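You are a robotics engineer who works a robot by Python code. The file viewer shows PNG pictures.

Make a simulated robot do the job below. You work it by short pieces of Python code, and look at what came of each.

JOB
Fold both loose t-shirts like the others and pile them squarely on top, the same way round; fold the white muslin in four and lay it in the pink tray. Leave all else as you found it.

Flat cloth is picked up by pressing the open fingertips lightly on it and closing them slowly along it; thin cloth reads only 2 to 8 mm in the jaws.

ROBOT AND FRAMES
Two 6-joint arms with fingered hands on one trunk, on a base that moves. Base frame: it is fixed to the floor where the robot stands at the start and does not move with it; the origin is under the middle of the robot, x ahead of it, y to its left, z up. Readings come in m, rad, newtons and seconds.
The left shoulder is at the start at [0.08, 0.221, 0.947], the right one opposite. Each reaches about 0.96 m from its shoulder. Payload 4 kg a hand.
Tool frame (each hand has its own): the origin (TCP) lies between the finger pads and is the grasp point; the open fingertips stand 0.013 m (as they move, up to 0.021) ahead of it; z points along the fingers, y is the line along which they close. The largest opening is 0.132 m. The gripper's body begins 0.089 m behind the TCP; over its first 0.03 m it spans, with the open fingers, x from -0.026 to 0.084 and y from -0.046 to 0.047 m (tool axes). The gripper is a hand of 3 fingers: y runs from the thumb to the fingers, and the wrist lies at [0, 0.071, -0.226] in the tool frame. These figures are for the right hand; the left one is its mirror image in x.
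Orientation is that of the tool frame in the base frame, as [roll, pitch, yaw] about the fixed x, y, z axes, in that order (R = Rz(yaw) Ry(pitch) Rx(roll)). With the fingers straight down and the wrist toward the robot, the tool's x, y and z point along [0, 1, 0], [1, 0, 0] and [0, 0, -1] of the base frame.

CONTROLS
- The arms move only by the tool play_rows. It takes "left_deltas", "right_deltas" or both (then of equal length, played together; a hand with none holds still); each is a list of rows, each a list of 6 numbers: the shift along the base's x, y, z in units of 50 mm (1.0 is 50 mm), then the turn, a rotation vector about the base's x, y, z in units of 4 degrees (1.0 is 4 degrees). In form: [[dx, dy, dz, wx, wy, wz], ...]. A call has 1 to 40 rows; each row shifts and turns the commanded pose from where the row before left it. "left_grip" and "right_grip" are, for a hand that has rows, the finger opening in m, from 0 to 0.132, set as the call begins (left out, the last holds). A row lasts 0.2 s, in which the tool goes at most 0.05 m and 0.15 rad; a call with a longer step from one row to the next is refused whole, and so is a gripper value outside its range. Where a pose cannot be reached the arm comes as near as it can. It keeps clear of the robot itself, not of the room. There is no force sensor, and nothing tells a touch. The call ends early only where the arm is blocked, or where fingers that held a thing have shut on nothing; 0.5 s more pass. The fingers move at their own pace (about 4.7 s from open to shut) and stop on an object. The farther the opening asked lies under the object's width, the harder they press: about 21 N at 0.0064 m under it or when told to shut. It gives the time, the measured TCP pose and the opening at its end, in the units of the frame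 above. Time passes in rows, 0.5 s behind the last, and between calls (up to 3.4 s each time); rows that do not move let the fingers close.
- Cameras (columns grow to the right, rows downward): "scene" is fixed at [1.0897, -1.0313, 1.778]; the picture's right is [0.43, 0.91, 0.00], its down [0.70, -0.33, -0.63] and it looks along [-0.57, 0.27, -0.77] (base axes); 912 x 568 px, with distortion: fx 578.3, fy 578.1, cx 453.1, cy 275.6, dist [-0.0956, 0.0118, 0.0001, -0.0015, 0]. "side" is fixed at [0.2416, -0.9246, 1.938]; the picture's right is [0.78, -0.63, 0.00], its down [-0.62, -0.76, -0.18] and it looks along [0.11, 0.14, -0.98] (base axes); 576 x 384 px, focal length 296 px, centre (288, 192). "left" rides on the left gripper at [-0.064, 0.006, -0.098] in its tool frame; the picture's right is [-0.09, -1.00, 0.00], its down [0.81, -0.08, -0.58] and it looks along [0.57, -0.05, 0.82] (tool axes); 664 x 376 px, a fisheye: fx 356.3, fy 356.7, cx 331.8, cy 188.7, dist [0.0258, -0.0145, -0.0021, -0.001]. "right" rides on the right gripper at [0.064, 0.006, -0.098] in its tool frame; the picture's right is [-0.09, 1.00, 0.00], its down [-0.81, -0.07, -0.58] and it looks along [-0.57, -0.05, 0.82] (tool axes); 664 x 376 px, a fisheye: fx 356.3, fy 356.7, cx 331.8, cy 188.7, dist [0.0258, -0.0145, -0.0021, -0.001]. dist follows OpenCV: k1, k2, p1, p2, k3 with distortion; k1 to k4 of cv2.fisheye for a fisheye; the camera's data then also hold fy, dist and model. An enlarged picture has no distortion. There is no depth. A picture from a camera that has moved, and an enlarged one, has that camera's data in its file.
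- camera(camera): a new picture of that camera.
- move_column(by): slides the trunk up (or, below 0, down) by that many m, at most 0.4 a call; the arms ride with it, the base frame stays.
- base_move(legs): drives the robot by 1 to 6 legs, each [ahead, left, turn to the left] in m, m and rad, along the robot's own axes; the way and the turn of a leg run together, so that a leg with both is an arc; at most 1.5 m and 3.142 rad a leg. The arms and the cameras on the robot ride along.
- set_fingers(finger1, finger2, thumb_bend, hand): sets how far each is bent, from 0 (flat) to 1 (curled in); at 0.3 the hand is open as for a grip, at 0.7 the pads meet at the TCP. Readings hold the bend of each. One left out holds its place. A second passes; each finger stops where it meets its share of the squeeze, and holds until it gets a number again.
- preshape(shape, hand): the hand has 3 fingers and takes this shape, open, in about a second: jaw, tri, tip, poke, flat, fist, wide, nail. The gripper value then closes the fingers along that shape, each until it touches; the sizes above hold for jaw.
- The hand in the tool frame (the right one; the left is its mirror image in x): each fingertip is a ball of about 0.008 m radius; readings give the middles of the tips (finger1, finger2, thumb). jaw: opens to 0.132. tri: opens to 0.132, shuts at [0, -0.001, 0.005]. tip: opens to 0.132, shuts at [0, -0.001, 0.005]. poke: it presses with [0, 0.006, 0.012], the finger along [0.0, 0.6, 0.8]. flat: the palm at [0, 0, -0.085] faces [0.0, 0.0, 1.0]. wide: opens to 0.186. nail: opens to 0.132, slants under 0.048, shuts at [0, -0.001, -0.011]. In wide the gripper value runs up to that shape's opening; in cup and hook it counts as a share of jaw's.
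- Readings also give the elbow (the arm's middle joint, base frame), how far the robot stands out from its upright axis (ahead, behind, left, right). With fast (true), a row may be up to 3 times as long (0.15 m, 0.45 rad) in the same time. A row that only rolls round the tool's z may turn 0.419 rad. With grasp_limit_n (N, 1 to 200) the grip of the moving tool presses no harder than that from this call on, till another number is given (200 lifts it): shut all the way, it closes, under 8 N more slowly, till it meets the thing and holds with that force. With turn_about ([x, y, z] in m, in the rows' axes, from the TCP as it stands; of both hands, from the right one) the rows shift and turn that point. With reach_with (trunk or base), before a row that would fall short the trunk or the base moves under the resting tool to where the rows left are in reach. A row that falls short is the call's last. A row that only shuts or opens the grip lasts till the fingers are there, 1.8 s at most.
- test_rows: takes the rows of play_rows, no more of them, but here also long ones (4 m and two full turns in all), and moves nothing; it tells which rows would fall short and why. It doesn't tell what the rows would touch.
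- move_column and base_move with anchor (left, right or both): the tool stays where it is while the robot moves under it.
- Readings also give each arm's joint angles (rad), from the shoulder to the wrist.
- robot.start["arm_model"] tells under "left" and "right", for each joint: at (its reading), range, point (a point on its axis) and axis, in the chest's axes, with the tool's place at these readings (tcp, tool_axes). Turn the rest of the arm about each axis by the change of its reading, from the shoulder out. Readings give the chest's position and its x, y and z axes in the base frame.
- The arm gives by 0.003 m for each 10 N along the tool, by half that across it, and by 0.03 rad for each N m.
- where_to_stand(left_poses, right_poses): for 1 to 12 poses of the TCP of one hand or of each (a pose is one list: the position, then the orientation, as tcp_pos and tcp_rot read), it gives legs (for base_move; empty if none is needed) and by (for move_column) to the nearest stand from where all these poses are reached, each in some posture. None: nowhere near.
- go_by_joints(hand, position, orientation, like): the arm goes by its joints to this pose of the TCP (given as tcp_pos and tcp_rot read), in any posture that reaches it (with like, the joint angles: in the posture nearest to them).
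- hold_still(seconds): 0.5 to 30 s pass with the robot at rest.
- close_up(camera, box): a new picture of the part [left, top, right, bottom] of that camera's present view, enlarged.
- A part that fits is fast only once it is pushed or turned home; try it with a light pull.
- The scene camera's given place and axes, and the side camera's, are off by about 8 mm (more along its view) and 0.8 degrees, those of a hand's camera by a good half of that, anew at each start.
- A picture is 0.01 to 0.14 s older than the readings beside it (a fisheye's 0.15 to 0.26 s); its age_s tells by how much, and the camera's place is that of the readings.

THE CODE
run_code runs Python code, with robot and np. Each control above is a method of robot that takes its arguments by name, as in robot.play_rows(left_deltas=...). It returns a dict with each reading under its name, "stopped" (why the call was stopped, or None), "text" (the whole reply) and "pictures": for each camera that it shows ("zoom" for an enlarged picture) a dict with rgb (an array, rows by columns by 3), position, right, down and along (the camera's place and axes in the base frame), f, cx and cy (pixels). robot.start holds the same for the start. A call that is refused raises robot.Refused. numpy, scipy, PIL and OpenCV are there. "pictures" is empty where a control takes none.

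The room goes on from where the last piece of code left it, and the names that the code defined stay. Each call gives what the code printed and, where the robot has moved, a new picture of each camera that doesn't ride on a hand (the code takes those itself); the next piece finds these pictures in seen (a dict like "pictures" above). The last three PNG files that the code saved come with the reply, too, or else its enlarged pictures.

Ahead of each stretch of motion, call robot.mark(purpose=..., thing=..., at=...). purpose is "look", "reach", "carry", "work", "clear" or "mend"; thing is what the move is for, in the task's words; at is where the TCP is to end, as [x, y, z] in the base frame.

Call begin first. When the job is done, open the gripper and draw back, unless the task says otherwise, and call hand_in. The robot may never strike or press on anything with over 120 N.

Request:
begin()

```text
The code runs in /workdir/runs/start0.
time_s: 0.0
left_tcp_pos: [0.728, 0.2209, 0.4018]
left_tcp_rot: [2.642, -0.002, 1.57]
left_finger_gap: 0.1319
left_shape: jaw
left_bend: [0.3, 0.3, 0.3]
left_fingertips: [[-0.0118, 0.0737, 0.0049], [0.0116, 0.0737, 0.0052], [-0.0004, -0.0748, 0.0044]]
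left_joint angles: [0.0, 0.653, 0.0, 0.925, 0.0, -1.773, 0.0]
left_elbow: [0.338, 0.221, 0.672]
right_tcp_pos: [0.2345, -0.3415, 1.0083]
right_tcp_rot: [-3.14, 0.0, 1.569]
right_finger_gap: 0.1319
right_shape: jaw
right_bend: [0.3, 0.3, 0.3]
right_fingertips: [[0.0123, 0.0739, 0.0057], [-0.0123, 0.074, 0.0047], [-0.0002, -0.0751, 0.003]]
right_joint angles: [0.496, 1.382, 0.0, 2.236, 0.344, 2.005, -0.241]
right_elbow: [0.41, -0.399, 0.914]
trunk travel left (down, up): [-0.199, 0.641]
robot x, y, heading: [-0.0009, -0.0016, 0.0]
stands out: [0.81, 0.29, 0.29, 0.47]
chest position: [0.003, -0.0006, 0.9466]
chest axes: [[1.0, 0.0, -0.0032], [0.0, 1.0, 0.0007], [0.0032, -0.0007, 1.0]]
at 0 s; pictures: scene, side
```

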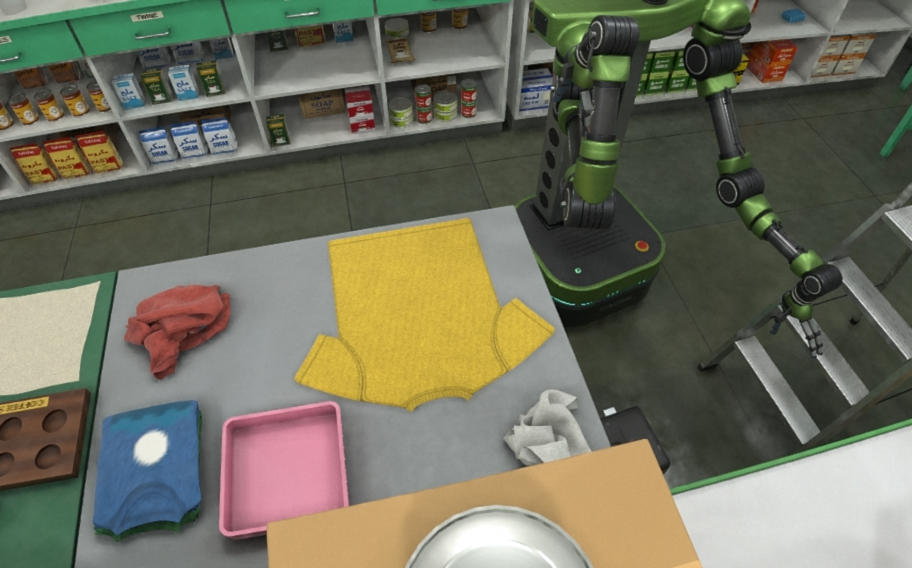

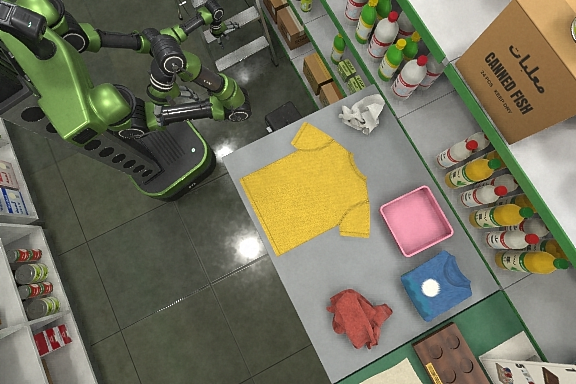

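```python
import json, cv2
from PIL import Image
print(robot.start.keys())
for k,v in robot.start.items():
    if k not in('pictures','text'): print(k, v)
for k,p in robot.start['pictures'].items():
    print(k,{a:(b if a!='rgb' else b.shape) for a,b in p.items()})
z=robot.close_up(camera='scene',box=[60,370,250,560])
p=z['pictures']['zoom']; print({a:(b if a!='rgb' else b.shape) for a,b in p.items()})
Image.fromarray(p['rgb']).save('a.png')
z2=robot.close_up(camera='scene',box=[100,260,260,400])
Image.fromarray(z2['pictures']['zoom']['rgb']).save('b.png')
z3=robot.close_up(camera='side',box=[210,70,520,380])
Image.fromarray(z3['pictures']['zoom']['rgb']).save('c.png')
```

```text
dict_keys(['stopped', 'text', 'time_s', 'left_tcp_pos', 'left_tcp_rot', 'left_finger_gap', 'left_shape', 'left_bend', 'left_fingertips', 'left_joint angles', 'left_elbow', 'right_tcp_pos', 'right_tcp_rot', 'right_finger_gap', 'right_shape', 'right_bend', 'right_fingertips', 'right_joint angles', 'right_elbow', 'trunk travel left (down, up)', 'robot x, y, heading', 'stands out', 'chest position', 'chest axes', 'pictures', 'arm_model'])
stopped None
time_s 0.0
left_tcp_pos [0.728, 0.2209, 0.4018]
left_tcp_rot [2.642, -0.002, 1.57]
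left_finger_gap 0.1319
left_shape jaw
left_bend [0.3, 0.3, 0.3]
left_fingertips [[-0.0118, 0.0737, 0.0049], [0.0116, 0.0737, 0.0052], [-0.0004, -0.0748, 0.0044]]
left_joint angles [0.0, 0.653, 0.0, 0.925, 0.0, -1.773, 0.0]
left_elbow [0.338, 0.221, 0.672]
right_tcp_pos [0.2345, -0.3415, 1.0083]
right_tcp_rot [-3.14, 0.0, 1.569]
right_finger_gap 0.1319
right_shape jaw
right_bend [0.3, 0.3, 0.3]
right_fingertips [[0.0123, 0.0739, 0.0057], [-0.0123, 0.074, 0.0047], [-0.0002, -0.0751, 0.003]]
right_joint angles [0.496, 1.382, 0.0, 2.236, 0.344, 2.005, -0.241]
right_elbow [0.41, -0.399, 0.914]
trunk travel left (down, up) [-0.199, 0.641]
robot x, y, heading [-0.0009, -0.0016, 0.0]
stands out [0.81, 0.29, 0.29, 0.47]
chest position [0.003, -0.0006, 0.9466]
chest axes [[1.0, 0.0, -0.0032], [0.0, 1.0, 0.0007], [0.0032, -0.0007, 1.0]]
arm_model {'left': {'at': [0.00035, 0.6524, 0.0, 0.92468, -0.0007, -1.77273, -0.00052], 'range': [[-1.8675, 1.8675], [-1.15192, 2.16421], [0.0, 0.0], [0.03491, 2.56563], [-2.86234, 2.86234], [-2.00713, 2.00713], [-3.00197, 3.00197]], 'point': [[0.0767, 0.2215, 0.1038], [0.077, 0.2215, 0.0002], [0.1456, 0.2214, -0.089], [0.3357, 0.2214, -0.2739], [0.4455, 0.2214, -0.3108], [0.678, 0.2215, -0.3087], [0.6646, 0.2215, -0.3774]], 'axis': [[-0.0032, 0.0007, 1.0], [0.0004, -1.0, 0.0007], [0.0, 0.0, 0.0], [0.0004, -1.0, 0.0007], [-1.0, -0.0004, -0.0094], [0.0004, -1.0, 0.0], [0.1913, 0.0, 0.9815]], 'slides': [False, False, False, False, False, False, False], 'tcp': [0.7254, 0.2215, -0.5403], 'tool_axes': [[0.0002, 1.0, -0.0001], [0.8749, -0.0001, 0.4843], [0.4843, -0.0002, -0.8749]]}, 'right': {'at': [0.49498, 1.38248, 0.0, 2.23612, 0.34331, 2.00591, -0.24138], 'range': [[-1.8675, 1.8675], [-1.15192, 2.16421], [0.0, 0.0], [0.03491, 2.56563], [-2.86234, 2.86234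], [-2.00713, 2.00713], [-3.00197, 3.00197]], 'point': [[0.0767, -0.2201, 0.1041], [0.077, -0.2202, 0.0005], [0.1743, -0.2727, -0.0202], [0.4075, -0.3986, -0.0312], [0.3926, -0.3906, 0.0834], [0.298, -0.3398, 0.2896], [0.2532, -0.3398, 0.2358]], 'axis': [[0.0032, -0.0007, -1.0], [-0.475, -0.88, -0.0009], [0.0, 0.0, 0.0], [-0.475, -0.88, -0.0009], [-0.4068, 0.2187, 0.887], [-0.1847, -0.9706, 0.1546], [-0.6399, -0.0006, -0.7685]], 'slides': [False, False, False, False, False, False, False], 'tcp': [0.2281, -0.3401, 0.0638], 'tool_axes': [[0.001, 1.0, -0.0016], [1.0, -0.001, 0.0038], [0.0038, -0.0017, -1.0]]}}
scene {'position': array([ 1.0897, -1.0313,  1.778 ]), 'right': array([0.4255, 0.905 , 0.    ]), 'down': array([ 0.701 , -0.3296, -0.6325]), 'along': array([-0.5724,  0.2691, -0.7746]), 'f': 578.3, 'cx': 453.1, 'cy': 275.6, 'fy': 578.1, 'dist': array([-0.0956,  0.0118,  0.0001, -0.0015,  0.    ]), 'model': 'radial', 'age_s': 0.031, 'rgb': (568, 912, 3)}
right {'position': array([ 0.2405, -0.2776,  1.1061]), 'right': array([ 0.9956, -0.0933, -0.0039]), 'down': array([-0.074 , -0.8137,  0.5765]), 'along': array([-0.057 , -0.5737, -0.8171]), 'f': 356.3, 'cx': 331.8, 'cy': 188.7, 'fy': 356.7, 'dist': array([ 0.0258, -0.0145, -0.0021, -0.001 ]), 'model': 'fisheye', 'age_s': 0.192, 'rgb': (376, 664, 3)}
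left {'position': array([0.686 , 0.157 , 0.4904]), 'right': array([-0.875 , -0.0927, -0.4753]), 'down': array([-0.3414,  0.8143,  0.4694]), 'along': array([ 0.3435,  0.573 , -0.7441]), 'f': 356.3, 'cx': 331.8, 'cy': 188.7, 'fy': 356.7, 'dist': array([ 0.0258, -0.0145, -0.0021, -0.001 ]), 'model': 'fisheye', 'age_s': 0.22, 'rgb': (376, 664, 3)}
side {'position': array([ 0.2416, -0.9246,  1.938 ]), 'right': array([ 0.7753, -0.6316,  0.    ]), 'down': array([-0.6211, -0.7625, -0.1812]), 'along': array([ 0.1144,  0.1405, -0.9835]), 'f': 296.3, 'cx': 288.0, 'cy': 192.0, 'age_s': 0.04, 'rgb': (384, 576, 3)}
{'position': array([ 1.0897, -1.0313,  1.778 ]), 'right': array([0.4255, 0.905 , 0.    ]), 'down': array([ 0.701 , -0.3296, -0.6325]), 'along': array([-0.5724,  0.2691, -0.7746]), 'f': 1579.5, 'cx': 1311.3, 'cy': -261.5, 'age_s': 0.031, 'rgb': (572, 912, 3)}
at 0 s; pictures: a.png, b.png, c.png
```

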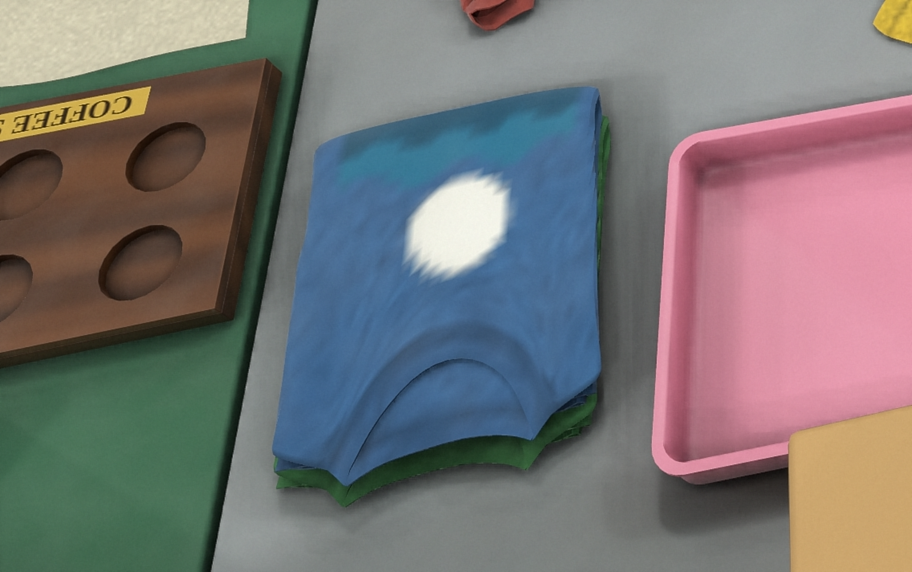

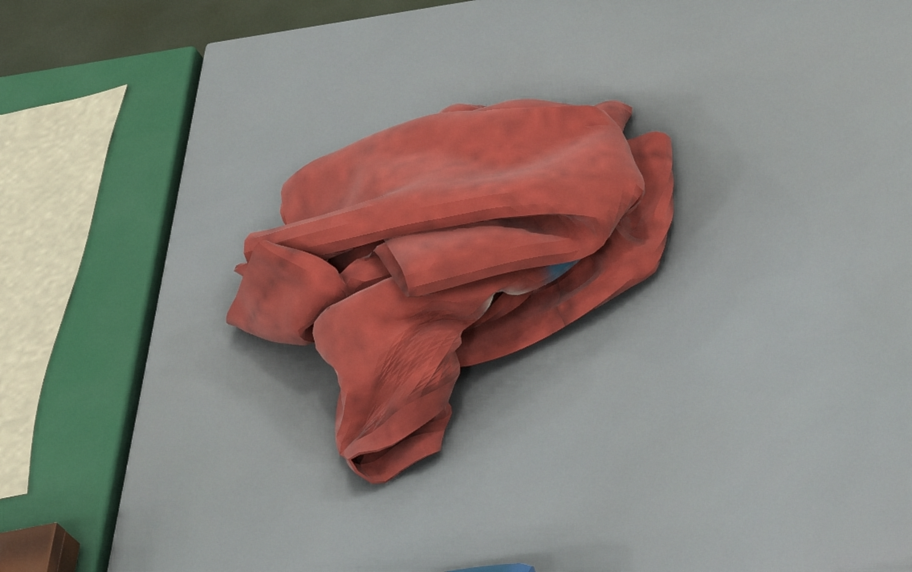

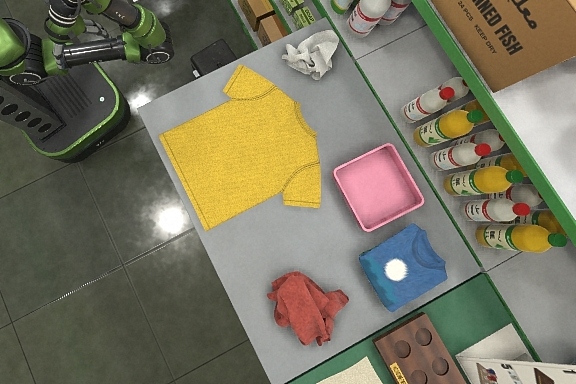

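```python
def ray(p,u,v):
    f=p['f']; fy=p.get('fy',f)
    if p.get('model')=='fisheye':
        K=np.array([[f,0,p['cx']],[0,fy,p['cy']],[0,0,1.]])
        x,y=cv2.fisheye.undistortPoints(np.array([[[u,v]]],float),K,np.array(p['dist'],float)[:4])[0,0]
    elif p.get('model')=='radial':
        K=np.array([[f,0,p['cx']],[0,fy,p['cy']],[0,0,1.]])
        x,y=cv2.undistortPoints(np.array([[[u,v]]],float),K,np.array(p['dist'],float))[0,0]
    else:
        x,y=(u-p['cx'])/f,(v-p['cy'])/fy
    d=x*np.array(p['right'])+y*np.array(p['down'])+np.array(p['along'])
    return np.array(p['position']),d/np.linalg.norm(d)
def onz(p,u,v,z):
    o,d=ray(p,u,v); return o+d*(z-o[2])/d[2]
def proj(p,P):
    P=np.atleast_2d(np.array(P,float))-np.array(p['position'])
    c=np.stack([P@np.array(p['right']),P@np.array(p['down']),P@np.array(p['along'])],1)
    f=p['f']; fy=p.get('fy',f)
    x=c[:,0]/c[:,2]; y=c[:,1]/c[:,2]
    if p.get('model')=='fisheye':
        r=np.hypot(c[:,0],c[:,1]); th=np.arctan2(r,c[:,2]); k=p['dist']
        td=th*(1+k[0]*th**2+k[1]*th**4+k[2]*th**6+k[3]*th**8)
        x=c[:,0]/np.maximum(r,1e-9)*td; y=c[:,1]/np.maximum(r,1e-9)*td
    elif p.get('model')=='radial':
        k1,k2,p1,p2,k3=p['dist']; r2=x*x+y*y; s=1+k1*r2+k2*r2**2+k3*r2**3
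        x,y=x*s+2*p1*x*y+p2*(r2+2*x*x), y*s+p1*(r2+2*y*y)+2*p2*x*y
    return np.stack([x*f+p['cx'],y*fy+p['cy']],1)
def tri(*obs):
    A=np.zeros((3,3));b=np.zeros(3);R=[]
    for p,u,v in obs:
        o,d=ray(p,u,v);M=np.eye(3)-np.outer(d,d);A+=M;b+=M@o;R.append((o,M))
    X=np.linalg.solve(A,b)
    return X,[np.linalg.norm(M@(X-o)) for o,M in R]
def save(p,name,scale=1):
    im=Image.fromarray(p['rgb'] if isinstance(p,dict) else p)
    if scale!=1: im=im.resize((int(im.width*scale),int(im.height*scale)),Image.LANCZOS)
    im.save(name)
def zoom(cam,box,name=None):
    p=robot.close_up(camera=cam,box=box)['pictures']['zoom']
    if name: save(p,name)
    return p
S0=robot.start['pictures']['scene']; D0=robot.start['pictures']['side']
for a,b in [((515,206),(222,156)),((329,241),(241,179)),((469,217),(277,255)),((555,329),(303,123)),((295,378),(340,237)),((118,271),(333,383))]:
    print(a,b,tri((S0,*a),(D0,*b)))
print(tri((S0,329,241),(D0,277,255)),tri((S0,469,217),(D0,241,179)))
zy=zoom('scene',[280,200,570,420],'a.png')
zm=zoom('scene',[480,370,620,480],'b.png')
zs=zoom('side',[225,110,390,265],'c.png')
```

```text
(515, 206) (222, 156) (array([ 0.26258725, -0.48831846,  0.83251743]), [np.float64(0.006145620524548319), np.float64(0.00614562052454834)])
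(329, 241) (241, 179) (array([ 0.2793016 , -0.79717487,  0.98968886]), [np.float64(0.135397287103515), np.float64(0.13539728710351517)])
(469, 217) (277, 255) (array([ 0.27187912, -0.78461753,  0.9461844 ]), [np.float64(0.15738548742164143), np.float64(0.15738548742164132)])
(555, 329) (303, 123) (array([ 0.59572182, -0.58112343,  0.82543062]), [np.float64(0.0052089122272831224), np.float64(0.005208912227283086)])
(295, 378) (340, 237) (array([ 0.42690814, -1.05262265,  0.73163428]), [np.float64(0.02517276008104872), np.float64(0.025172760081048438)])
(118, 271) (333, 383) (array([ 0.07467022, -1.3639367 ,  0.84210204]), [np.float64(0.005397939870804266), np.float64(0.0053979398708039915)])
(array([ 0.19257647, -0.91733509,  0.84304863]), [np.float64(0.005361726185996737), np.float64(0.0053617261859965955)]) (array([ 0.26386892, -0.61100463,  0.84901257]), [np.float64(0.007426265266965424), np.float64(0.007426265266965374)])
at 0 s; pictures: a.png, b.png, c.png
```

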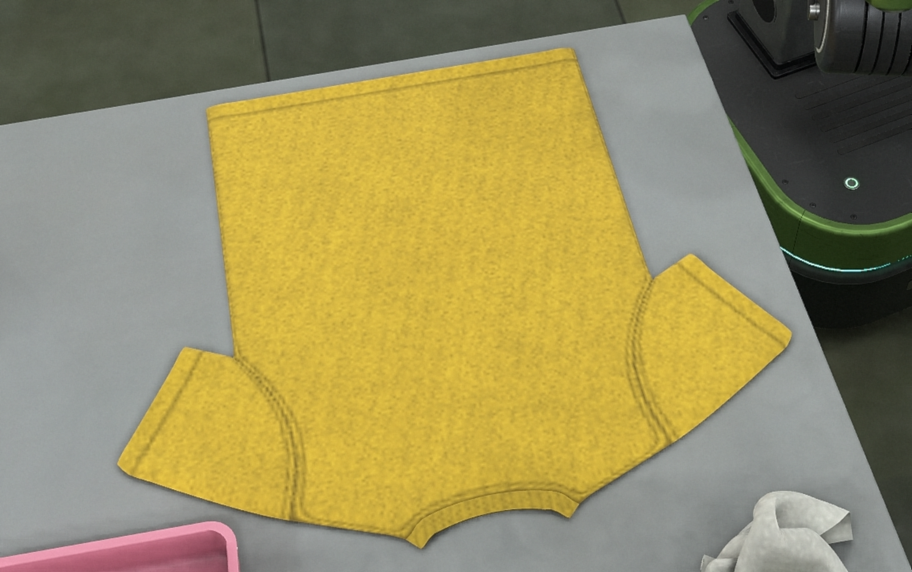

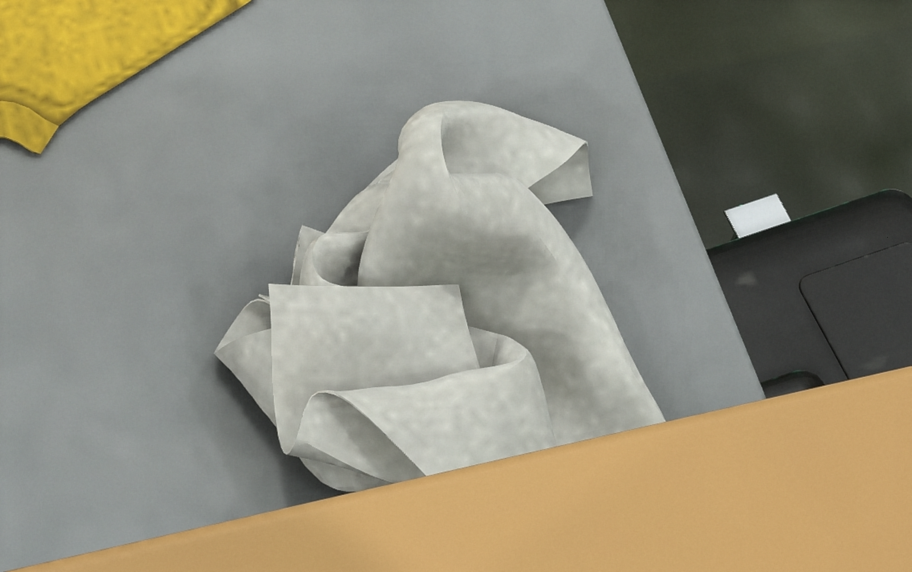

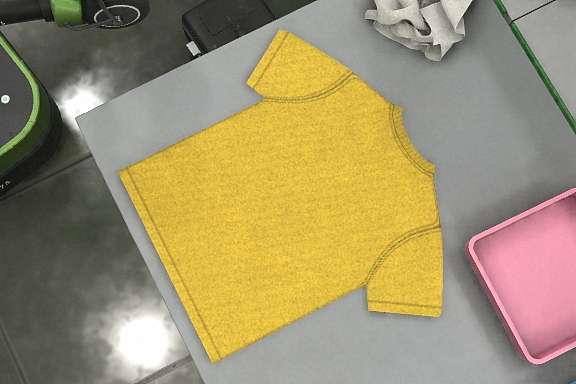

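```python
def ortho(p,z,org,yaw,xr,yr,res=0.001,grid=0.05):
    # picture: up = table's ahead(+u), left = table's left (+v)
    ex=np.array([np.cos(yaw),np.sin(yaw),0]);ey=np.array([-np.sin(yaw),np.cos(yaw),0])
    us=np.arange(xr[1],xr[0],-res);vs=np.arange(yr[1],yr[0],-res)
    U,V=np.meshgrid(us,vs,indexing='ij')
    P=np.array([org[0],org[1],z])+U.reshape(-1,1)*ex+V.reshape(-1,1)*ey
    q=proj(p,P).reshape(len(us),len(vs),2).astype(np.float32)
    im=cv2.remap(p['rgb'],q[...,0],q[...,1],cv2.INTER_CUBIC)
    im=np.ascontiguousarray(im)
    if grid:
        ov=im.copy()
        for g in np.arange(np.ceil(xr[0]/grid)*grid,xr[1],grid):
            r=int(round((xr[1]-g)/res));cv2.line(ov,(0,r),(im.shape[1],r),(0,255,255),1)
        for g in np.arange(np.ceil(yr[0]/grid)*grid,yr[1],grid):
            c=int(round((yr[1]-g)/res));cv2.line(ov,(c,0),(c,im.shape[0]),(0,255,255),1)
        im=cv2.addWeighted(im,0.75,ov,0.25,0)
        for g in np.arange(np.ceil(xr[0]/grid)*grid,xr[1],grid):
            r=int(round((xr[1]-g)/res));cv2.putText(im,'%.2f'%g,(2,r-2),0,0.4,(255,255,255),1)
        for g in np.arange(np.ceil(yr[0]/grid)*grid,yr[1],grid):
            c=int(round((yr[1]-g)/res));cv2.putText(im,'%.2f'%g,(c+2,12),0,0.35,(255,255,255),1)
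    return im
pts=[((zy,208,108),(zs,213,363)),((zy,572,47),(zs,119,172)),((zy,691,254),(zs,247,83)),((zy,792,337),(zs,280,29)),((zy,186,347),(zs,368,311)),((zy,118,464),(zs,441,317)),((zy,423,548),(zs,434,165)),((zy,571,518),(zs,402,107)),((zy,687,15),(zs,76,117)),((zy,236,357),(zs,367,285)),((zy,654,277),(zs,265,99))]
for a,b in pts:
    X,e=tri(a,b);print(np.round(X,4),round(e[0],4))
yaw=np.radians(-12.1)
save(ortho(S0,0.838,(0.2626,-0.4883),yaw,(-0.1,0.85),(-1.1,0.15),0.00125),'a.png')
save(ortho(D0,0.838,(0.2626,-0.4883),yaw,(-0.1,0.95),(-1.1,0.15),0.00125),'b.png')
```

```text
[ 0.1899 -0.9203  0.8395] 0.0072
[ 0.2579 -0.6057  0.8392] 0.0072
[ 0.5018 -0.6192  0.8353] 0.0059
[ 0.601  -0.5833  0.8302] 0.0036
[ 0.4154 -1.0079  0.8356] 0.0062
[ 0.4928 -1.0817  0.8388] 0.0069
[ 0.6422 -0.906   0.8309] 0.0039
[ 0.6657 -0.8043  0.8318] 0.0043
[ 0.2597 -0.4901  0.8319] 0.0079
[ 0.4398 -0.9772  0.8351] 0.0069
[ 0.5077 -0.6562  0.833 ] 0.0066
at 0 s; pictures: a.png, b.png
```

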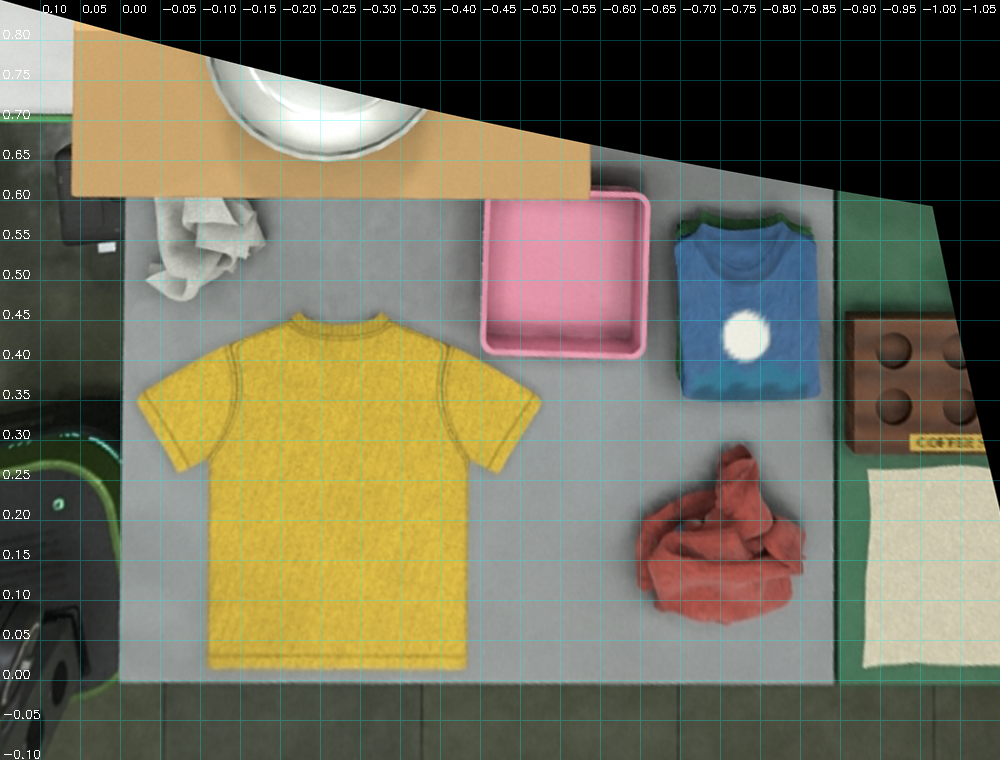

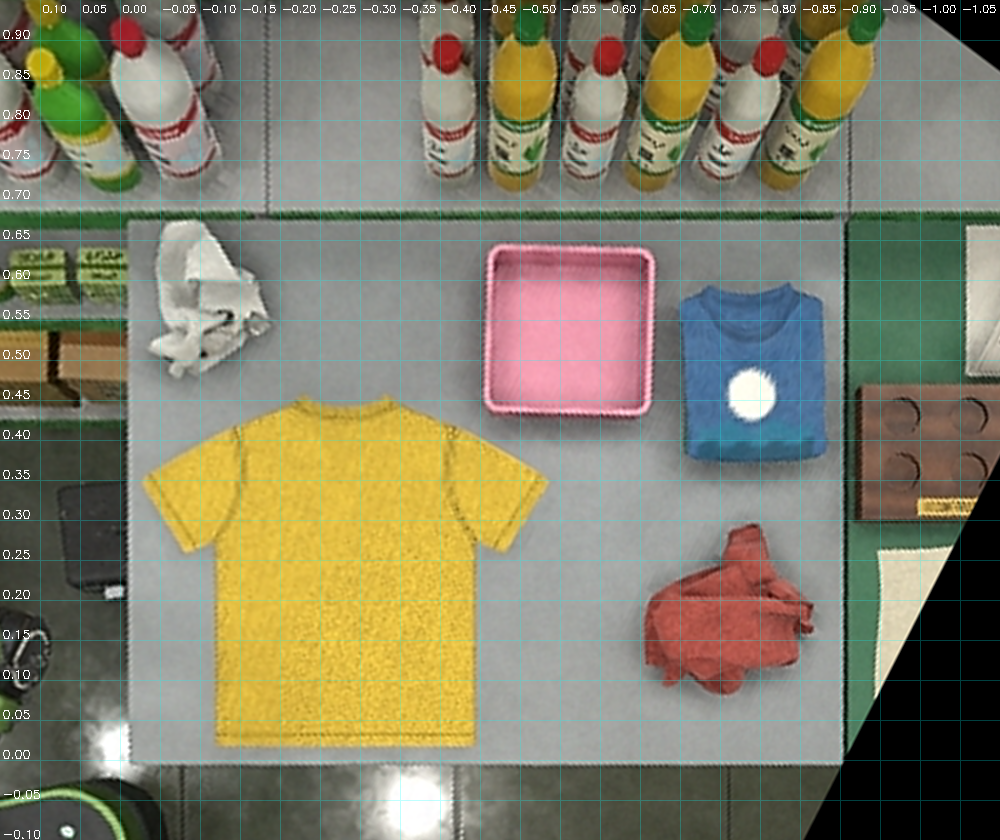

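```python
def cam(c): return robot.camera(camera=c)['pictures'][c]
R0=cam('right');L0=cam('left')
save(R0,'a.png',1.5);save(L0,'b.png',1.5)
zoom('side',[100,0,330,150],'c.png')
```

```text
at 0 s; pictures: a.png, b.png, c.png
```

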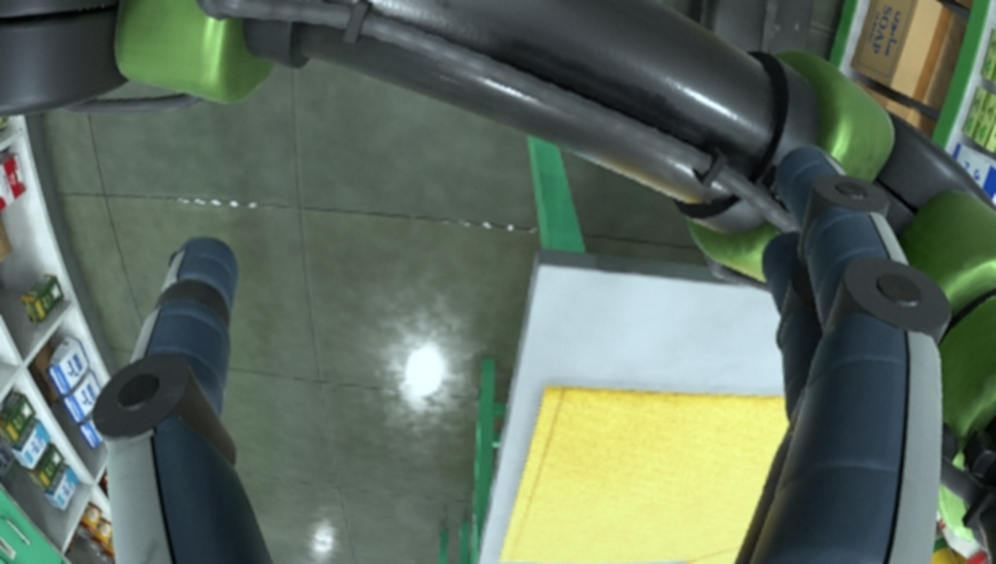

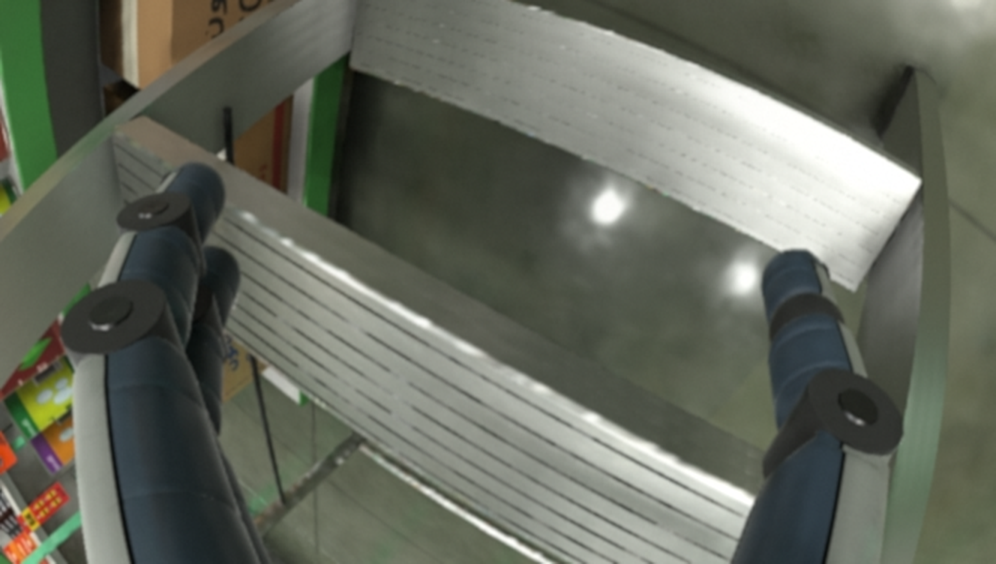

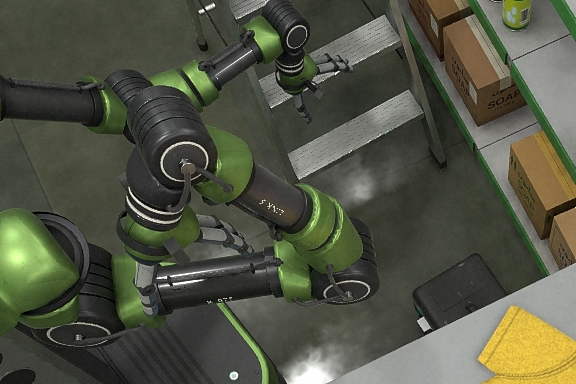

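```python
from scipy.spatial.transform import Rotation as Rot, Slerp
ORG=np.array([0.2626,-0.4883,0.]); YAW=np.radians(-12.1)
RT=Rot.from_euler('z',YAW).as_matrix()
def T2B(p): return ORG+np.array(p,float)@RT.T
def B2T(p): return (np.array(p,float)-ORG)@RT
# shelves behind the robot (floor line) and others
for n,p,u,v,z in [('back shelf foot',S0,503,131,0),('back shelf foot',S0,0,215,0),('back shelf foot 2',S0,880,85,0),('back shelf side cam',D0,97,375,0),('back shelf side cam',D0,50,230,0),('ladder foot',S0,702,368,0),('green leg',S0,886,155,0)]:
    print(n,np.round(B2T(onz(p,u,v,z)),3))
print('leg',B2T(onz(R0,487/1.5,360/1.5,0)))
print('table corner from right cam',B2T(onz(R0,537/1.5,263/1.5,0.835)), tri((R0,537/1.5,263/1.5),(zy,687,15)),tri((R0,545/1.5,386/1.5),(zy,572,47)))
print('scene cam',B2T(S0['position']),'side',B2T(D0['position']))
for a,b in [((266,523),(456,64)),((643,439),(456,64)),((266,523),(527,142)),((643,439),(527,142))]:
    X,e=tri((S0,*a),(D0,*b));print(B2T(X),e)
zoom('side',[370,0,576,200],'a.png')
zoom('side',[370,170,576,384],'b.png')
zoom('scene',[500,0,912,470],'c.png')
```

```text
back shelf foot [-1.35   0.429 -0.   ]
back shelf foot [-1.321 -1.992  0.   ]
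back shelf foot 2 [-1.348  2.798  0.   ]
back shelf side cam [-1.288 -0.583  0.   ]
back shelf side cam [-1.258  0.367  0.   ]
ladder foot [0.126 0.743 0.   ]
green leg [-0.769  2.339  0.   ]
leg [ 0.02277981 -0.84307425  0.        ]
table corner from right cam [-0.02247532  0.02891508  0.835     ] (array([ 0.24562998, -0.47042751,  0.81436271]), [np.float64(0.0020325260503837716), np.float64(0.0020325260503836332)]) (array([ 0.24392078, -0.58643545,  0.81693219]), [np.float64(0.0052506916228821235), np.float64(0.005250691622882251)])
scene cam [ 0.92254739 -0.35756078  1.778     ] side [ 0.07092313 -0.43100882  1.938     ]
[ 0.70043092 -0.34995934  1.28590702] [np.float64(0.13836668512188935), np.float64(0.13836668512188968)]
[ 0.72814053 -0.15324388  1.19801887] [np.float64(0.0457332956572601), np.float64(0.04573329565725999)]
[ 0.7320485  -0.48380469  1.22221521] [np.float64(0.009455958353750118), np.float64(0.009455958353749959)]
[ 0.72854705 -0.32557335  1.32950668] [np.float64(0.1622132803528351), np.float64(0.16221328035283483)]
at 0 s; pictures: a.png, b.png, c.png
```

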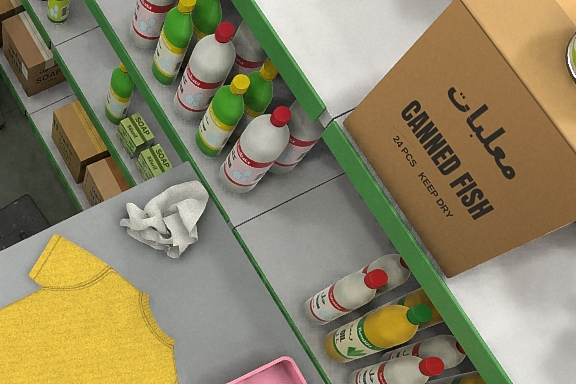

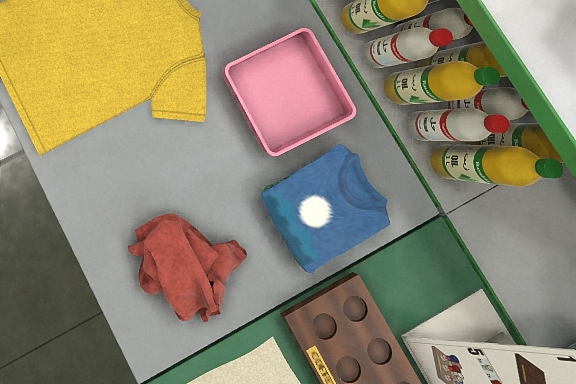

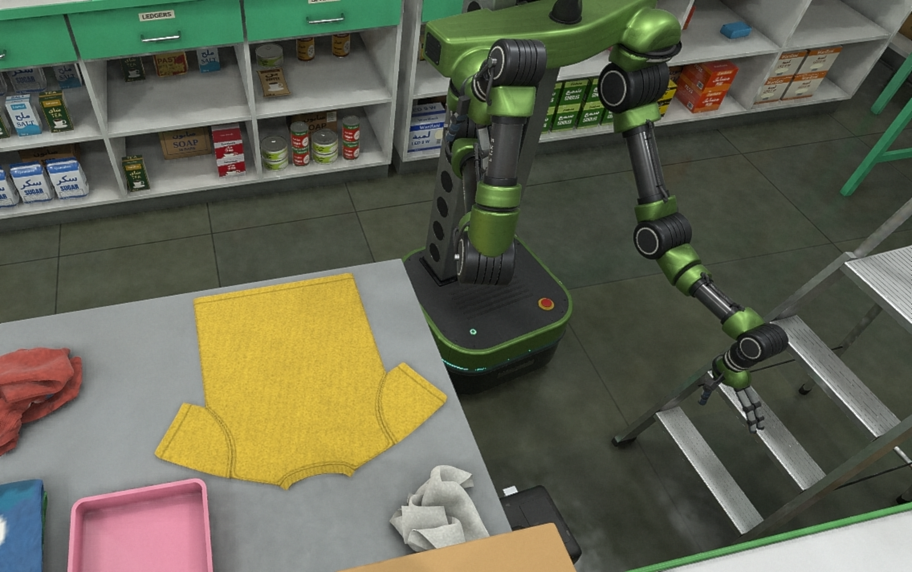

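```python
from scipy.optimize import least_squares
AM=robot.start['arm_model']
def rodr(a,t):
    K=np.array([[0,-a[2],a[1]],[a[2],0,-a[0]],[-a[1],a[0],0]]);return np.eye(3)+np.sin(t)*K+(1-np.cos(t))*K@K
JI=[0,1,3,4,5,6]
MOD={}
for h in('left','right'):
    m=AM[h];ax=np.array(m['axis']);ax[JI]/=np.linalg.norm(ax[JI],axis=1)[:,None]
    MOD[h]=dict(at=np.array(m['at']),pt=np.array(m['point']),ax=ax,tcp=np.array(m['tcp']),R=Rot.from_matrix(np.array(m['tool_axes']).T).as_matrix(),rng=np.array(m['range'])[JI])
def fk(h,q,jac=False):
    m=MOD[h];R=np.eye(3);t=np.zeros(3);P=[];A=[]
    for k,j in enumerate(JI):
        p=R@m['pt'][j]+t;a=R@m['ax'][j];P.append(p);A.append(a)
        Q=rodr(a,q[k]-m['at'][j]);R=Q@R;t=Q@(t-p)+p
    x=R@m['tcp']+t;Rt=R@m['R']
    if jac:
        J=np.array([np.r_[np.cross(a,x-p),a] for p,a in zip(P,A)]).T
        return x,Rt,P,J
    return x,Rt,P
def ik(h,x,R,q0,it=60):
    q=np.array(q0,float);rg=MOD[h]['rng']
    for i in range(it):
        y,S,P,J=fk(h,q,True)
        e=np.r_[x-y,Rot.from_matrix(R@S.T).as_rotvec()*0.3];J[3:]*=0.3
        if np.linalg.norm(e)<1e-4:break
        d=J.T@np.linalg.solve(J@J.T+1e-4*np.eye(6),e);n=np.abs(d).max()
        q=np.clip(q+d*min(1,0.4/n),rg[:,0],rg[:,1])
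    return q,np.linalg.norm(e)
def ik_all(h,x,R):
    out=[]
    yaw=np.arctan2(x[1]-MOD[h]['pt'][0][1],x[0]-0.077)*(1 if h=='left' else -1)
    for q4 in(-2,-0.7,0.7,2):
        for q5 in(-1,1):
            for q6 in(-2,0,2):
                q,e=ik(h,x,R,[np.clip(yaw,-1.5,1.5),0.5,1.0,q4,q5,q6],40)
                if e<1e-3 and not any(np.abs(q-o).max()<0.05 for o in out): out.append(q)
    return out
def marg(h,q):
    rg=MOD[h]['rng'];return np.minimum(q-rg[:,0],rg[:,1]-q).min()
def toolR(ydeg,tilt_u=0,tilt_v=0):
    # table frame. ydeg: heading of tool y (thumb->fingers). tilt_u: tips lean ahead; tilt_v: tips lean to the left
    a=np.radians(ydeg);y=np.array([np.cos(a),np.sin(a),0]);z=np.array([0,0,-1.]);R=np.stack([np.cross(y,z),y,z],1)
    return Rot.from_rotvec(np.radians([tilt_v,-tilt_u,0])).as_matrix()@R
def chest_local(p,R,st):
    # st=(u,v,yaw_deg,height) in table frame
    Q=Rot.from_euler('z',st[2],degrees=True).as_matrix()
    return Q.T@(np.array(p)-[st[0],st[1],st[3]]),Q.T@R
for st in[(-0.25,-0.40,0,1.45),(-0.25,-0.40,0,1.35)]:
  print(st)
  for h,p,yd,tu in[('left',(0.32,-0.06,0.83),90,0),('left',(0.32,-0.06,0.83),90,20),('left',(0.32,-0.33,0.85),90,0),('right',(0.05,-0.13,0.83),-90,0),('right',(0.05,-0.25,0.83),-90,0),('left',(0.05,-0.41,0.83),90,0),('right',(0.32,-0.49,0.83),-90,0),('right',(0.32,-0.22,0.85),-90,0)]:
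    x,R=chest_local(p,toolR(yd,tu),st)
    print(h,p,yd,tu,[(np.round(q,2).tolist(),round(fk(h,q)[2][2][2]+st[3],2)) for q in ik_all(h,x,R)])
```

```text
(-0.25, -0.4, 0, 1.45)
left (0.32, -0.06, 0.83) 90 0 [([0.37, 0.43, 1.05, 0.65, -1.73, 1.23], np.float64(1.13)), ([0.37, 0.43, 1.05, -2.49, 1.73, -1.92], np.float64(1.13))]
left (0.32, -0.06, 0.83) 90 20 [([0.43, 0.21, 1.32, -2.38, 1.57, -2.14], np.float64(1.09)), ([0.43, 0.21, 1.32, 0.76, -1.58, 1.0], np.float64(1.09))]
left (0.32, -0.33, 0.85) 90 0 [([-0.16, 0.33, 1.26, 0.69, -1.48, 1.71], np.float64(1.11)), ([-0.16, 0.33, 1.26, -2.45, 1.48, -1.43], np.float64(1.11))]
right (0.05, -0.13, 0.83) -90 0 [([-1.08, 0.26, 1.3, -2.76, 0.95, -0.61], np.float64(1.1)), ([-1.08, 0.26, 1.3, 0.38, -0.95, 2.53], np.float64(1.1))]
right (0.05, -0.25, 0.83) -90 0 [([-0.93, -0.02, 1.65, -2.69, 1.08, -0.74], np.float64(1.07)), ([-0.93, -0.02, 1.65, 0.45, -1.08, 2.4], np.float64(1.07))]
left (0.05, -0.41, 0.83) 90 0 [([-0.63, -0.29, 1.89, -2.55, 1.22, -1.04], np.float64(1.08)), ([-0.63, -0.29, 1.9, 0.59, -1.22, 2.1], np.float64(1.08))]
right (0.32, -0.49, 0.83) -90 0 [([-0.12, 0.32, 1.2, 0.7, -1.46, 1.64], np.float64(1.11)), ([-0.12, 0.32, 1.2, -2.44, 1.46, -1.5], np.float64(1.11))]
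right (0.32, -0.22, 0.85) -90 0 [([-0.59, 0.68, 0.68, -2.47, 1.04, -1.24], np.float64(1.18)), ([-0.59, 0.68, 0.68, 0.67, -1.04, 1.91], np.float64(1.18))]
(-0.25, -0.4, 0, 1.35)
left (0.32, -0.06, 0.83) 90 0 [([0.37, 0.41, 1.36, 0.71, -1.97, 1.42], np.float64(1.02)), ([0.37, 0.41, 1.36, -2.44, 1.96, -1.72], np.float64(1.02))]
left (0.32, -0.06, 0.83) 90 20 [([0.43, 0.21, 1.61, 0.79, -1.78, 1.21], np.float64(0.99)), ([0.43, 0.21, 1.61, -2.36, 1.78, -1.93], np.float64(0.99))]
left (0.32, -0.33, 0.85) 90 0 [([-0.16, 0.34, 1.53, 0.69, -1.7, 1.89], np.float64(1.01)), ([-0.16, 0.34, 1.53, -2.45, 1.7, -1.25], np.float64(1.01))]
right (0.05, -0.13, 0.83) -90 0 [([-1.08, 0.27, 1.58, -2.81, 1.23, -0.5], np.float64(1.0)), ([-1.08, 0.27, 1.58, 0.33, -1.23, 2.64], np.float64(1.0))]
right (0.05, -0.25, 0.83) -90 0 [([-0.93, 0.0, 1.91, -2.74, 1.34, -0.61], np.float64(0.98)), ([-0.93, 0.0, 1.91, 0.41, -1.34, 2.53], np.float64(0.98))]
left (0.05, -0.41, 0.83) 90 0 [([-0.63, -0.26, 2.17, -2.59, 1.47, -0.88], np.float64(0.98)), ([-0.63, -0.26, 2.17, 0.55, -1.47, 2.27], np.float64(0.98))]
right (0.32, -0.49, 0.83) -90 0 [([-0.12, 0.32, 1.5, 0.7, -1.69, 1.82], np.float64(1.01)), ([-0.12, 0.32, 1.5, -2.44, 1.69, -1.32], np.float64(1.01))]
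right (0.32, -0.22, 0.85) -90 0 [([-0.59, 0.62, 1.08, -2.55, 1.32, -1.02], np.float64(1.07)), ([-0.59, 0.62, 1.08, 0.59, -1.32, 2.12], np.float64(1.07))]
at 0 s; pictures: none, as the robot has not moved
```

```python
ST=dict(robot.start)
def upd(r):
    for k,v in r.items():
        if k not in('pictures','text'): ST[k]=v
    return r
def pose(h):
    return B2T(ST[h+'_tcp_pos']),RT.T@Rot.from_euler('xyz',ST[h+'_tcp_rot']).as_matrix()
def qnow(h): return np.array(ST[h+'_joint angles'])[JI]
def to_chest(p,R):
    C=np.array(ST['chest axes']).T
    return C.T@(T2B(p)-np.array(ST['chest position'])),C.T@RT@R
def tips(h):
    p,R=pose(h);return p+np.array(ST[h+'_fingertips'])@R.T
def show():
    b=ST['robot x, y, heading']
    print('t',ST['time_s'],'stopped',ST['stopped'],'base',np.round(B2T([b[0],b[1],0])[:2],3),round(np.degrees(b[2]-YAW),1),'chest z',ST['chest position'][2])
    for h in('left','right'):
        p,R=pose(h);print(' ',h,np.round(p,4),'y',np.round(R[:,1],2),'z',np.round(R[:,2],2),'gap',ST[h+'_finger_gap'],'q',np.round(qnow(h),2),'tipz',np.round(tips(h)[:,2],4))
def mark(purpose,thing,at): robot.mark(purpose=purpose,thing=thing,at=[float(x) for x in T2B(at)])
def ease(n):
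    t=np.linspace(0,1,n+1);return (t-np.sin(2*np.pi*t)/(2*np.pi)*0.6)[1:]
def line(a,b,n,e=True):
    s=ease(n) if e else np.linspace(0,1,n+1)[1:]
    sl=Slerp([0,1],Rot.from_matrix([a[1],b[1]]))
    return [(np.array(a[0])+(np.array(b[0])-np.array(a[0]))*t,sl(min(max(t,0),1)).as_matrix()) for t in s]
def rows_of(start,path):
    rows=[];p0,R0=start
    for p,R in path:
        rows.append([float(x) for x in np.r_[RT@(np.array(p)-p0)/0.05,RT@Rot.from_matrix(R@R0.T).as_rotvec()/np.radians(4)]]);p0,R0=np.array(p),R
    return rows
def check(h,path,q=None,verbose=True):
    q=qnow(h) if q is None else q;mm=9;me=0;dq=0;ez=9
    for p,R in path:
        q2,e=ik(h,*to_chest(p,R),q);dq=max(dq,np.abs(q2-q).max());q=q2;mm=min(mm,marg(h,q));me=max(me,e);ez=min(ez,fk(h,q)[2][2][2]+ST['chest position'][2])
    if verbose: print(h,'margin %.2f err %.4f maxdq %.2f elbow z %.2f'%(mm,me,dq,ez),'qend',np.round(q,2))
    return q
CMD={}
def cur(h): return CMD.get(h) or pose(h)
def play(L=None,R=None,lg=None,rg=None,test=False,quiet=False,**kw):
    P={h:list(x) for h,x in(('left',L),('right',R)) if x is not None}
    n=max(len(x) for x in P.values())
    for h in P: P[h]+= [P[h][-1]]*(n-len(P[h]))
    for i in range(0,n,40):
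        a={h+'_deltas':rows_of(cur(h),P[h][i:i+40]) for h in P}
        if test:
            print(robot.test_rows(**a)['text'][:600]);return
        if i==0:
            if lg is not None:a['left_grip']=lg
            if rg is not None:a['right_grip']=rg
        r=upd(robot.play_rows(**a,**kw))
        for h in P: CMD[h]=P[h][i:i+40][-1]
        if r['stopped']:
            CMD.clear();print('STOPPED',r['stopped']);break
    if not quiet: show()
    return r
robot.mark(purpose='reach',thing='yellow t-shirt',at=[float(x) for x in T2B((0.32,-0.06,1.0))])
upd(robot.move_column(by=0.4));upd(robot.move_column(by=0.1));show()
# ready pose of the left hand, as it will stand over the sleeve after the drive
p,R=pose('left')
Q=Rot.from_euler('z',12.1,degrees=True).as_matrix()
b=ST['robot x, y, heading'];bt=B2T([b[0],b[1],0])
tgt=(bt+Q@np.array([0.54,0.30,1.0]),Q@toolR(80,10))
path=line((p,R),tgt,16);check('left',path);play(L=path,test=True)
```

```text
t 7.5 stopped None base [-0.36   0.421] 12.1 chest z 1.4465
  left [0.307  0.7908 0.9009] y [0.86 0.18 0.48] z [ 0.47  0.1  -0.88] gap 0.1319 q [ 0.    0.65  0.93 -0.   -1.77  0.  ] tipz [0.9319 0.9317 0.8612]
  right [-0.0572  0.1374  1.5074] y [ 0.98  0.21 -0.  ] z [-0. -0. -1.] gap 0.1319 q [ 0.5   1.38  2.24  0.34  2.   -0.24] tipz [1.5014 1.5024 1.5047]
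left margin 0.00 err 0.0514 maxdq 0.15 elbow z 1.10 qend [ 0.33  0.27  1.8   0.8  -2.01  1.42]
left hand would fall short: row 7, 8, 9, 10, 11, 12, 13, 14, 15 (row 7: joint 5 at its end (1 is at the shoulder); short by 0.019 m and 0.122 rad; the last pose is in reach with the trunk moved by 0.1 m; with reach_with the robot looks for a place from which the rows are in reach)
left fingertips at the last pose, as now bent (base frame): [[0.563, 0.37, 1.001], [0.54, 0.374, 0.997], [0.526, 0.225, 0.995]]
at 8 s; pictures: scene, side
```

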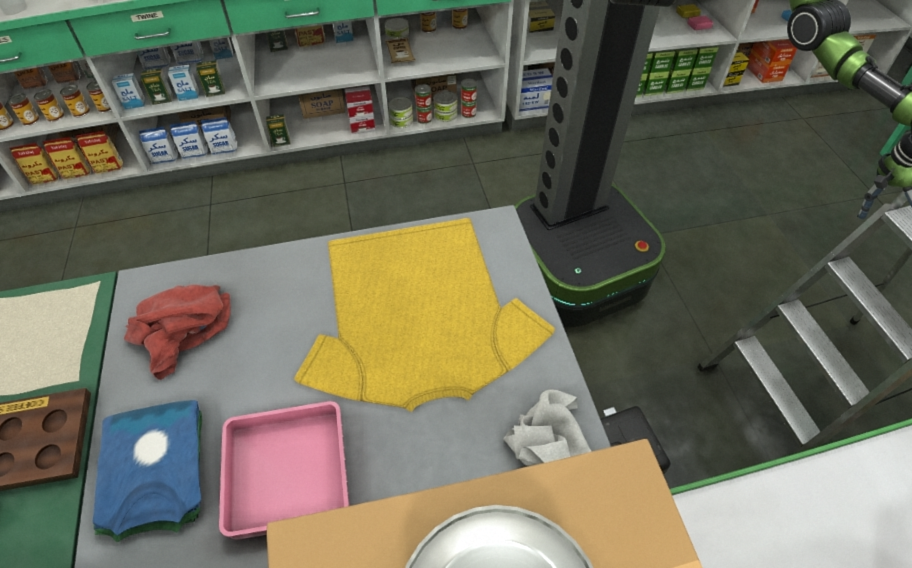

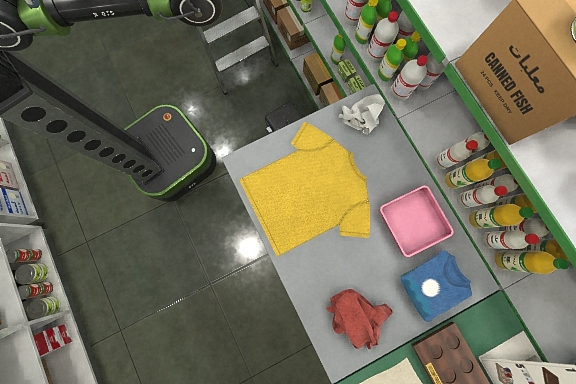

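```python
tgt=(bt+Q@np.array([0.55,0.28,0.96]),Q@toolR(85,22))
path=line(pose('left'),tgt,12);q=check('left',path)
assert marg('left',q)>0.05
play(L=path,lg=0.06)
def drive(*goals,**kw):
    b=ST['robot x, y, heading'];x,y,a=b;legs=[]
    for u,v,d in goals:
        g=T2B((u,v,0));dx,dy=g[0]-x,g[1]-y;ga=YAW+np.radians(d)
        legs.append([float(np.cos(a)*dx+np.sin(a)*dy),float(-np.sin(a)*dx+np.cos(a)*dy),float(ga-a)]);x,y,a=g[0],g[1],ga
    print(np.round(legs,3));r=upd(robot.base_move(legs=legs,**kw));CMD.clear();show();return r
print(ST['stands out'])
drive((-0.37,-0.39,0),(-0.25,-0.40,0))
print(ST['left_fingertips'])
```

```text
left margin 0.06 err 0.0000 maxdq 0.18 elbow z 1.08 qend [ 0.32  0.11  1.85  0.78 -1.83  1.28]
Traceback (most recent call last):
  File "code8", line 5, in <module>
    play(L=path,lg=0.06)
    ~~~~^^^^^^^^^^^^^^^^
  File "code7", line 51, in play
    r=upd(robot.play_rows(**a,**kw))
          ~~~~~~~~~~~~~~~^^^^^^^^^^
Refused: row 5 steps farther than a row can; nothing moved
at 8 s; pictures: scene, side
```

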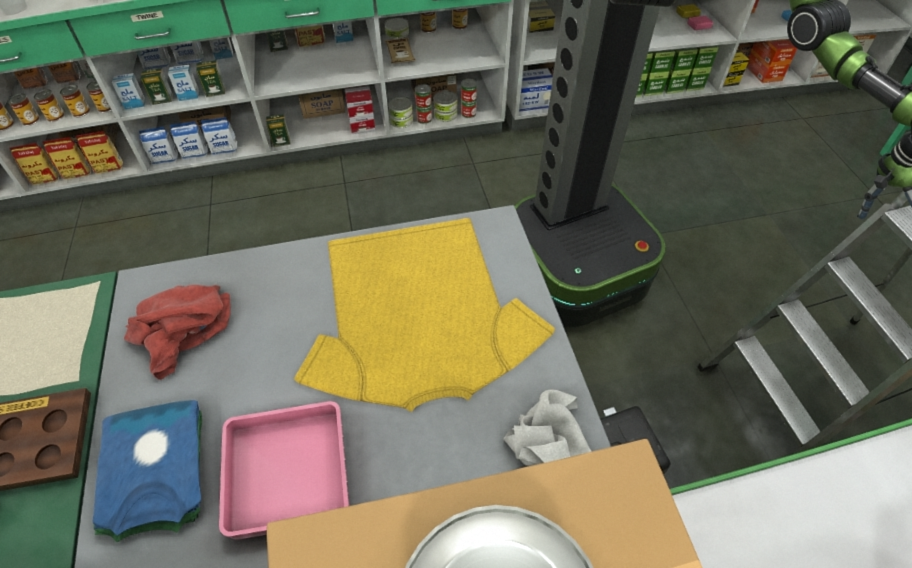

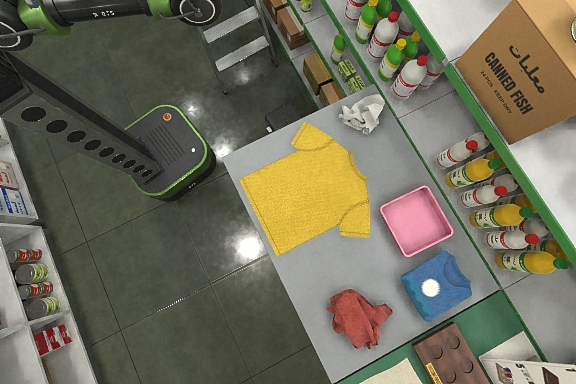

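```python
def nrows(a,b,v=0.035,w=0.13):
    d=np.linalg.norm(np.array(b[0])-np.array(a[0]));an=np.linalg.norm(Rot.from_matrix(b[1]@a[1].T).as_rotvec())
    return max(2,int(np.ceil(1.6*max(d/v,an/w))))
def go(a,b,v=0.045,w=0.14): return line(a,b,nrows(a,b,v,w))
path=go(pose('left'),tgt);q=check('left',path)
play(L=path,lg=0.045)
def drive(*goals,**kw):
    b=ST['robot x, y, heading'];x,y,a=b;legs=[]
    for u,v,d in goals:
        g=T2B((u,v,0));dx,dy=g[0]-x,g[1]-y;ga=YAW+np.radians(d)
        legs.append([float(np.cos(a)*dx+np.sin(a)*dy),float(-np.sin(a)*dx+np.cos(a)*dy),float(ga-a)]);x,y,a=g[0],g[1],ga
    print(np.round(legs,3));r=upd(robot.base_move(legs=legs,**kw));CMD.clear();show();return r
print(ST['stands out'])
drive((-0.40,-0.39,0),(-0.25,-0.40,0))
print(ST['left_fingertips'])
L1=cam('left');save(L1,'a.png',1.5)
```

```text
left margin 0.06 err 0.0001 maxdq 0.12 elbow z 1.08 qend [ 0.32  0.11  1.85  0.78 -1.83  1.28]
t 12.3 stopped None base [-0.36   0.421] 12.1 chest z 1.4466
  left [0.1186 0.8101 0.9614] y [-0.13  0.99  0.03] z [ 0.37  0.08 -0.93] gap 0.0451 q [ 0.32  0.11  1.86  0.79 -1.83  1.29] tipz [0.9619 0.9532 0.9562]
  right [-0.0579  0.1375  1.5081] y [ 0.98  0.21 -0.  ] z [-0. -0. -1.] gap 0.1319 q [ 0.5   1.38  2.24  0.34  2.   -0.24] tipz [1.5021 1.5031 1.5054]
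[0.59, 0.29, 0.41, 0.47]
[[-0.209 -0.784 -0.211]
 [ 0.15  -0.01   0.   ]]
t 18.7 stopped None base [-0.331 -0.372] 0.6 chest z 1.4466
  left [ 0.2132 -0.0932  0.9624] y [0.08 1.   0.03] z [ 0.38 -0.   -0.93] gap 0.0451 q [ 0.32  0.1   1.86  0.79 -1.84  1.29] tipz [0.9629 0.9542 0.9572]
  right [-0.0995 -0.7142  1.5085] y [ 1.  0. -0.] z [-0. -0. -1.] gap 0.1319 q [ 0.5   1.38  2.24  0.34  2.   -0.24] tipz [1.5027 1.5037 1.5056]
[[-0.0115, 0.03, 0.0051], [0.0122, 0.0299, 0.0049], [0.0005, -0.0308, 0.0044]]
at 19 s; pictures: scene, side, a.png
```

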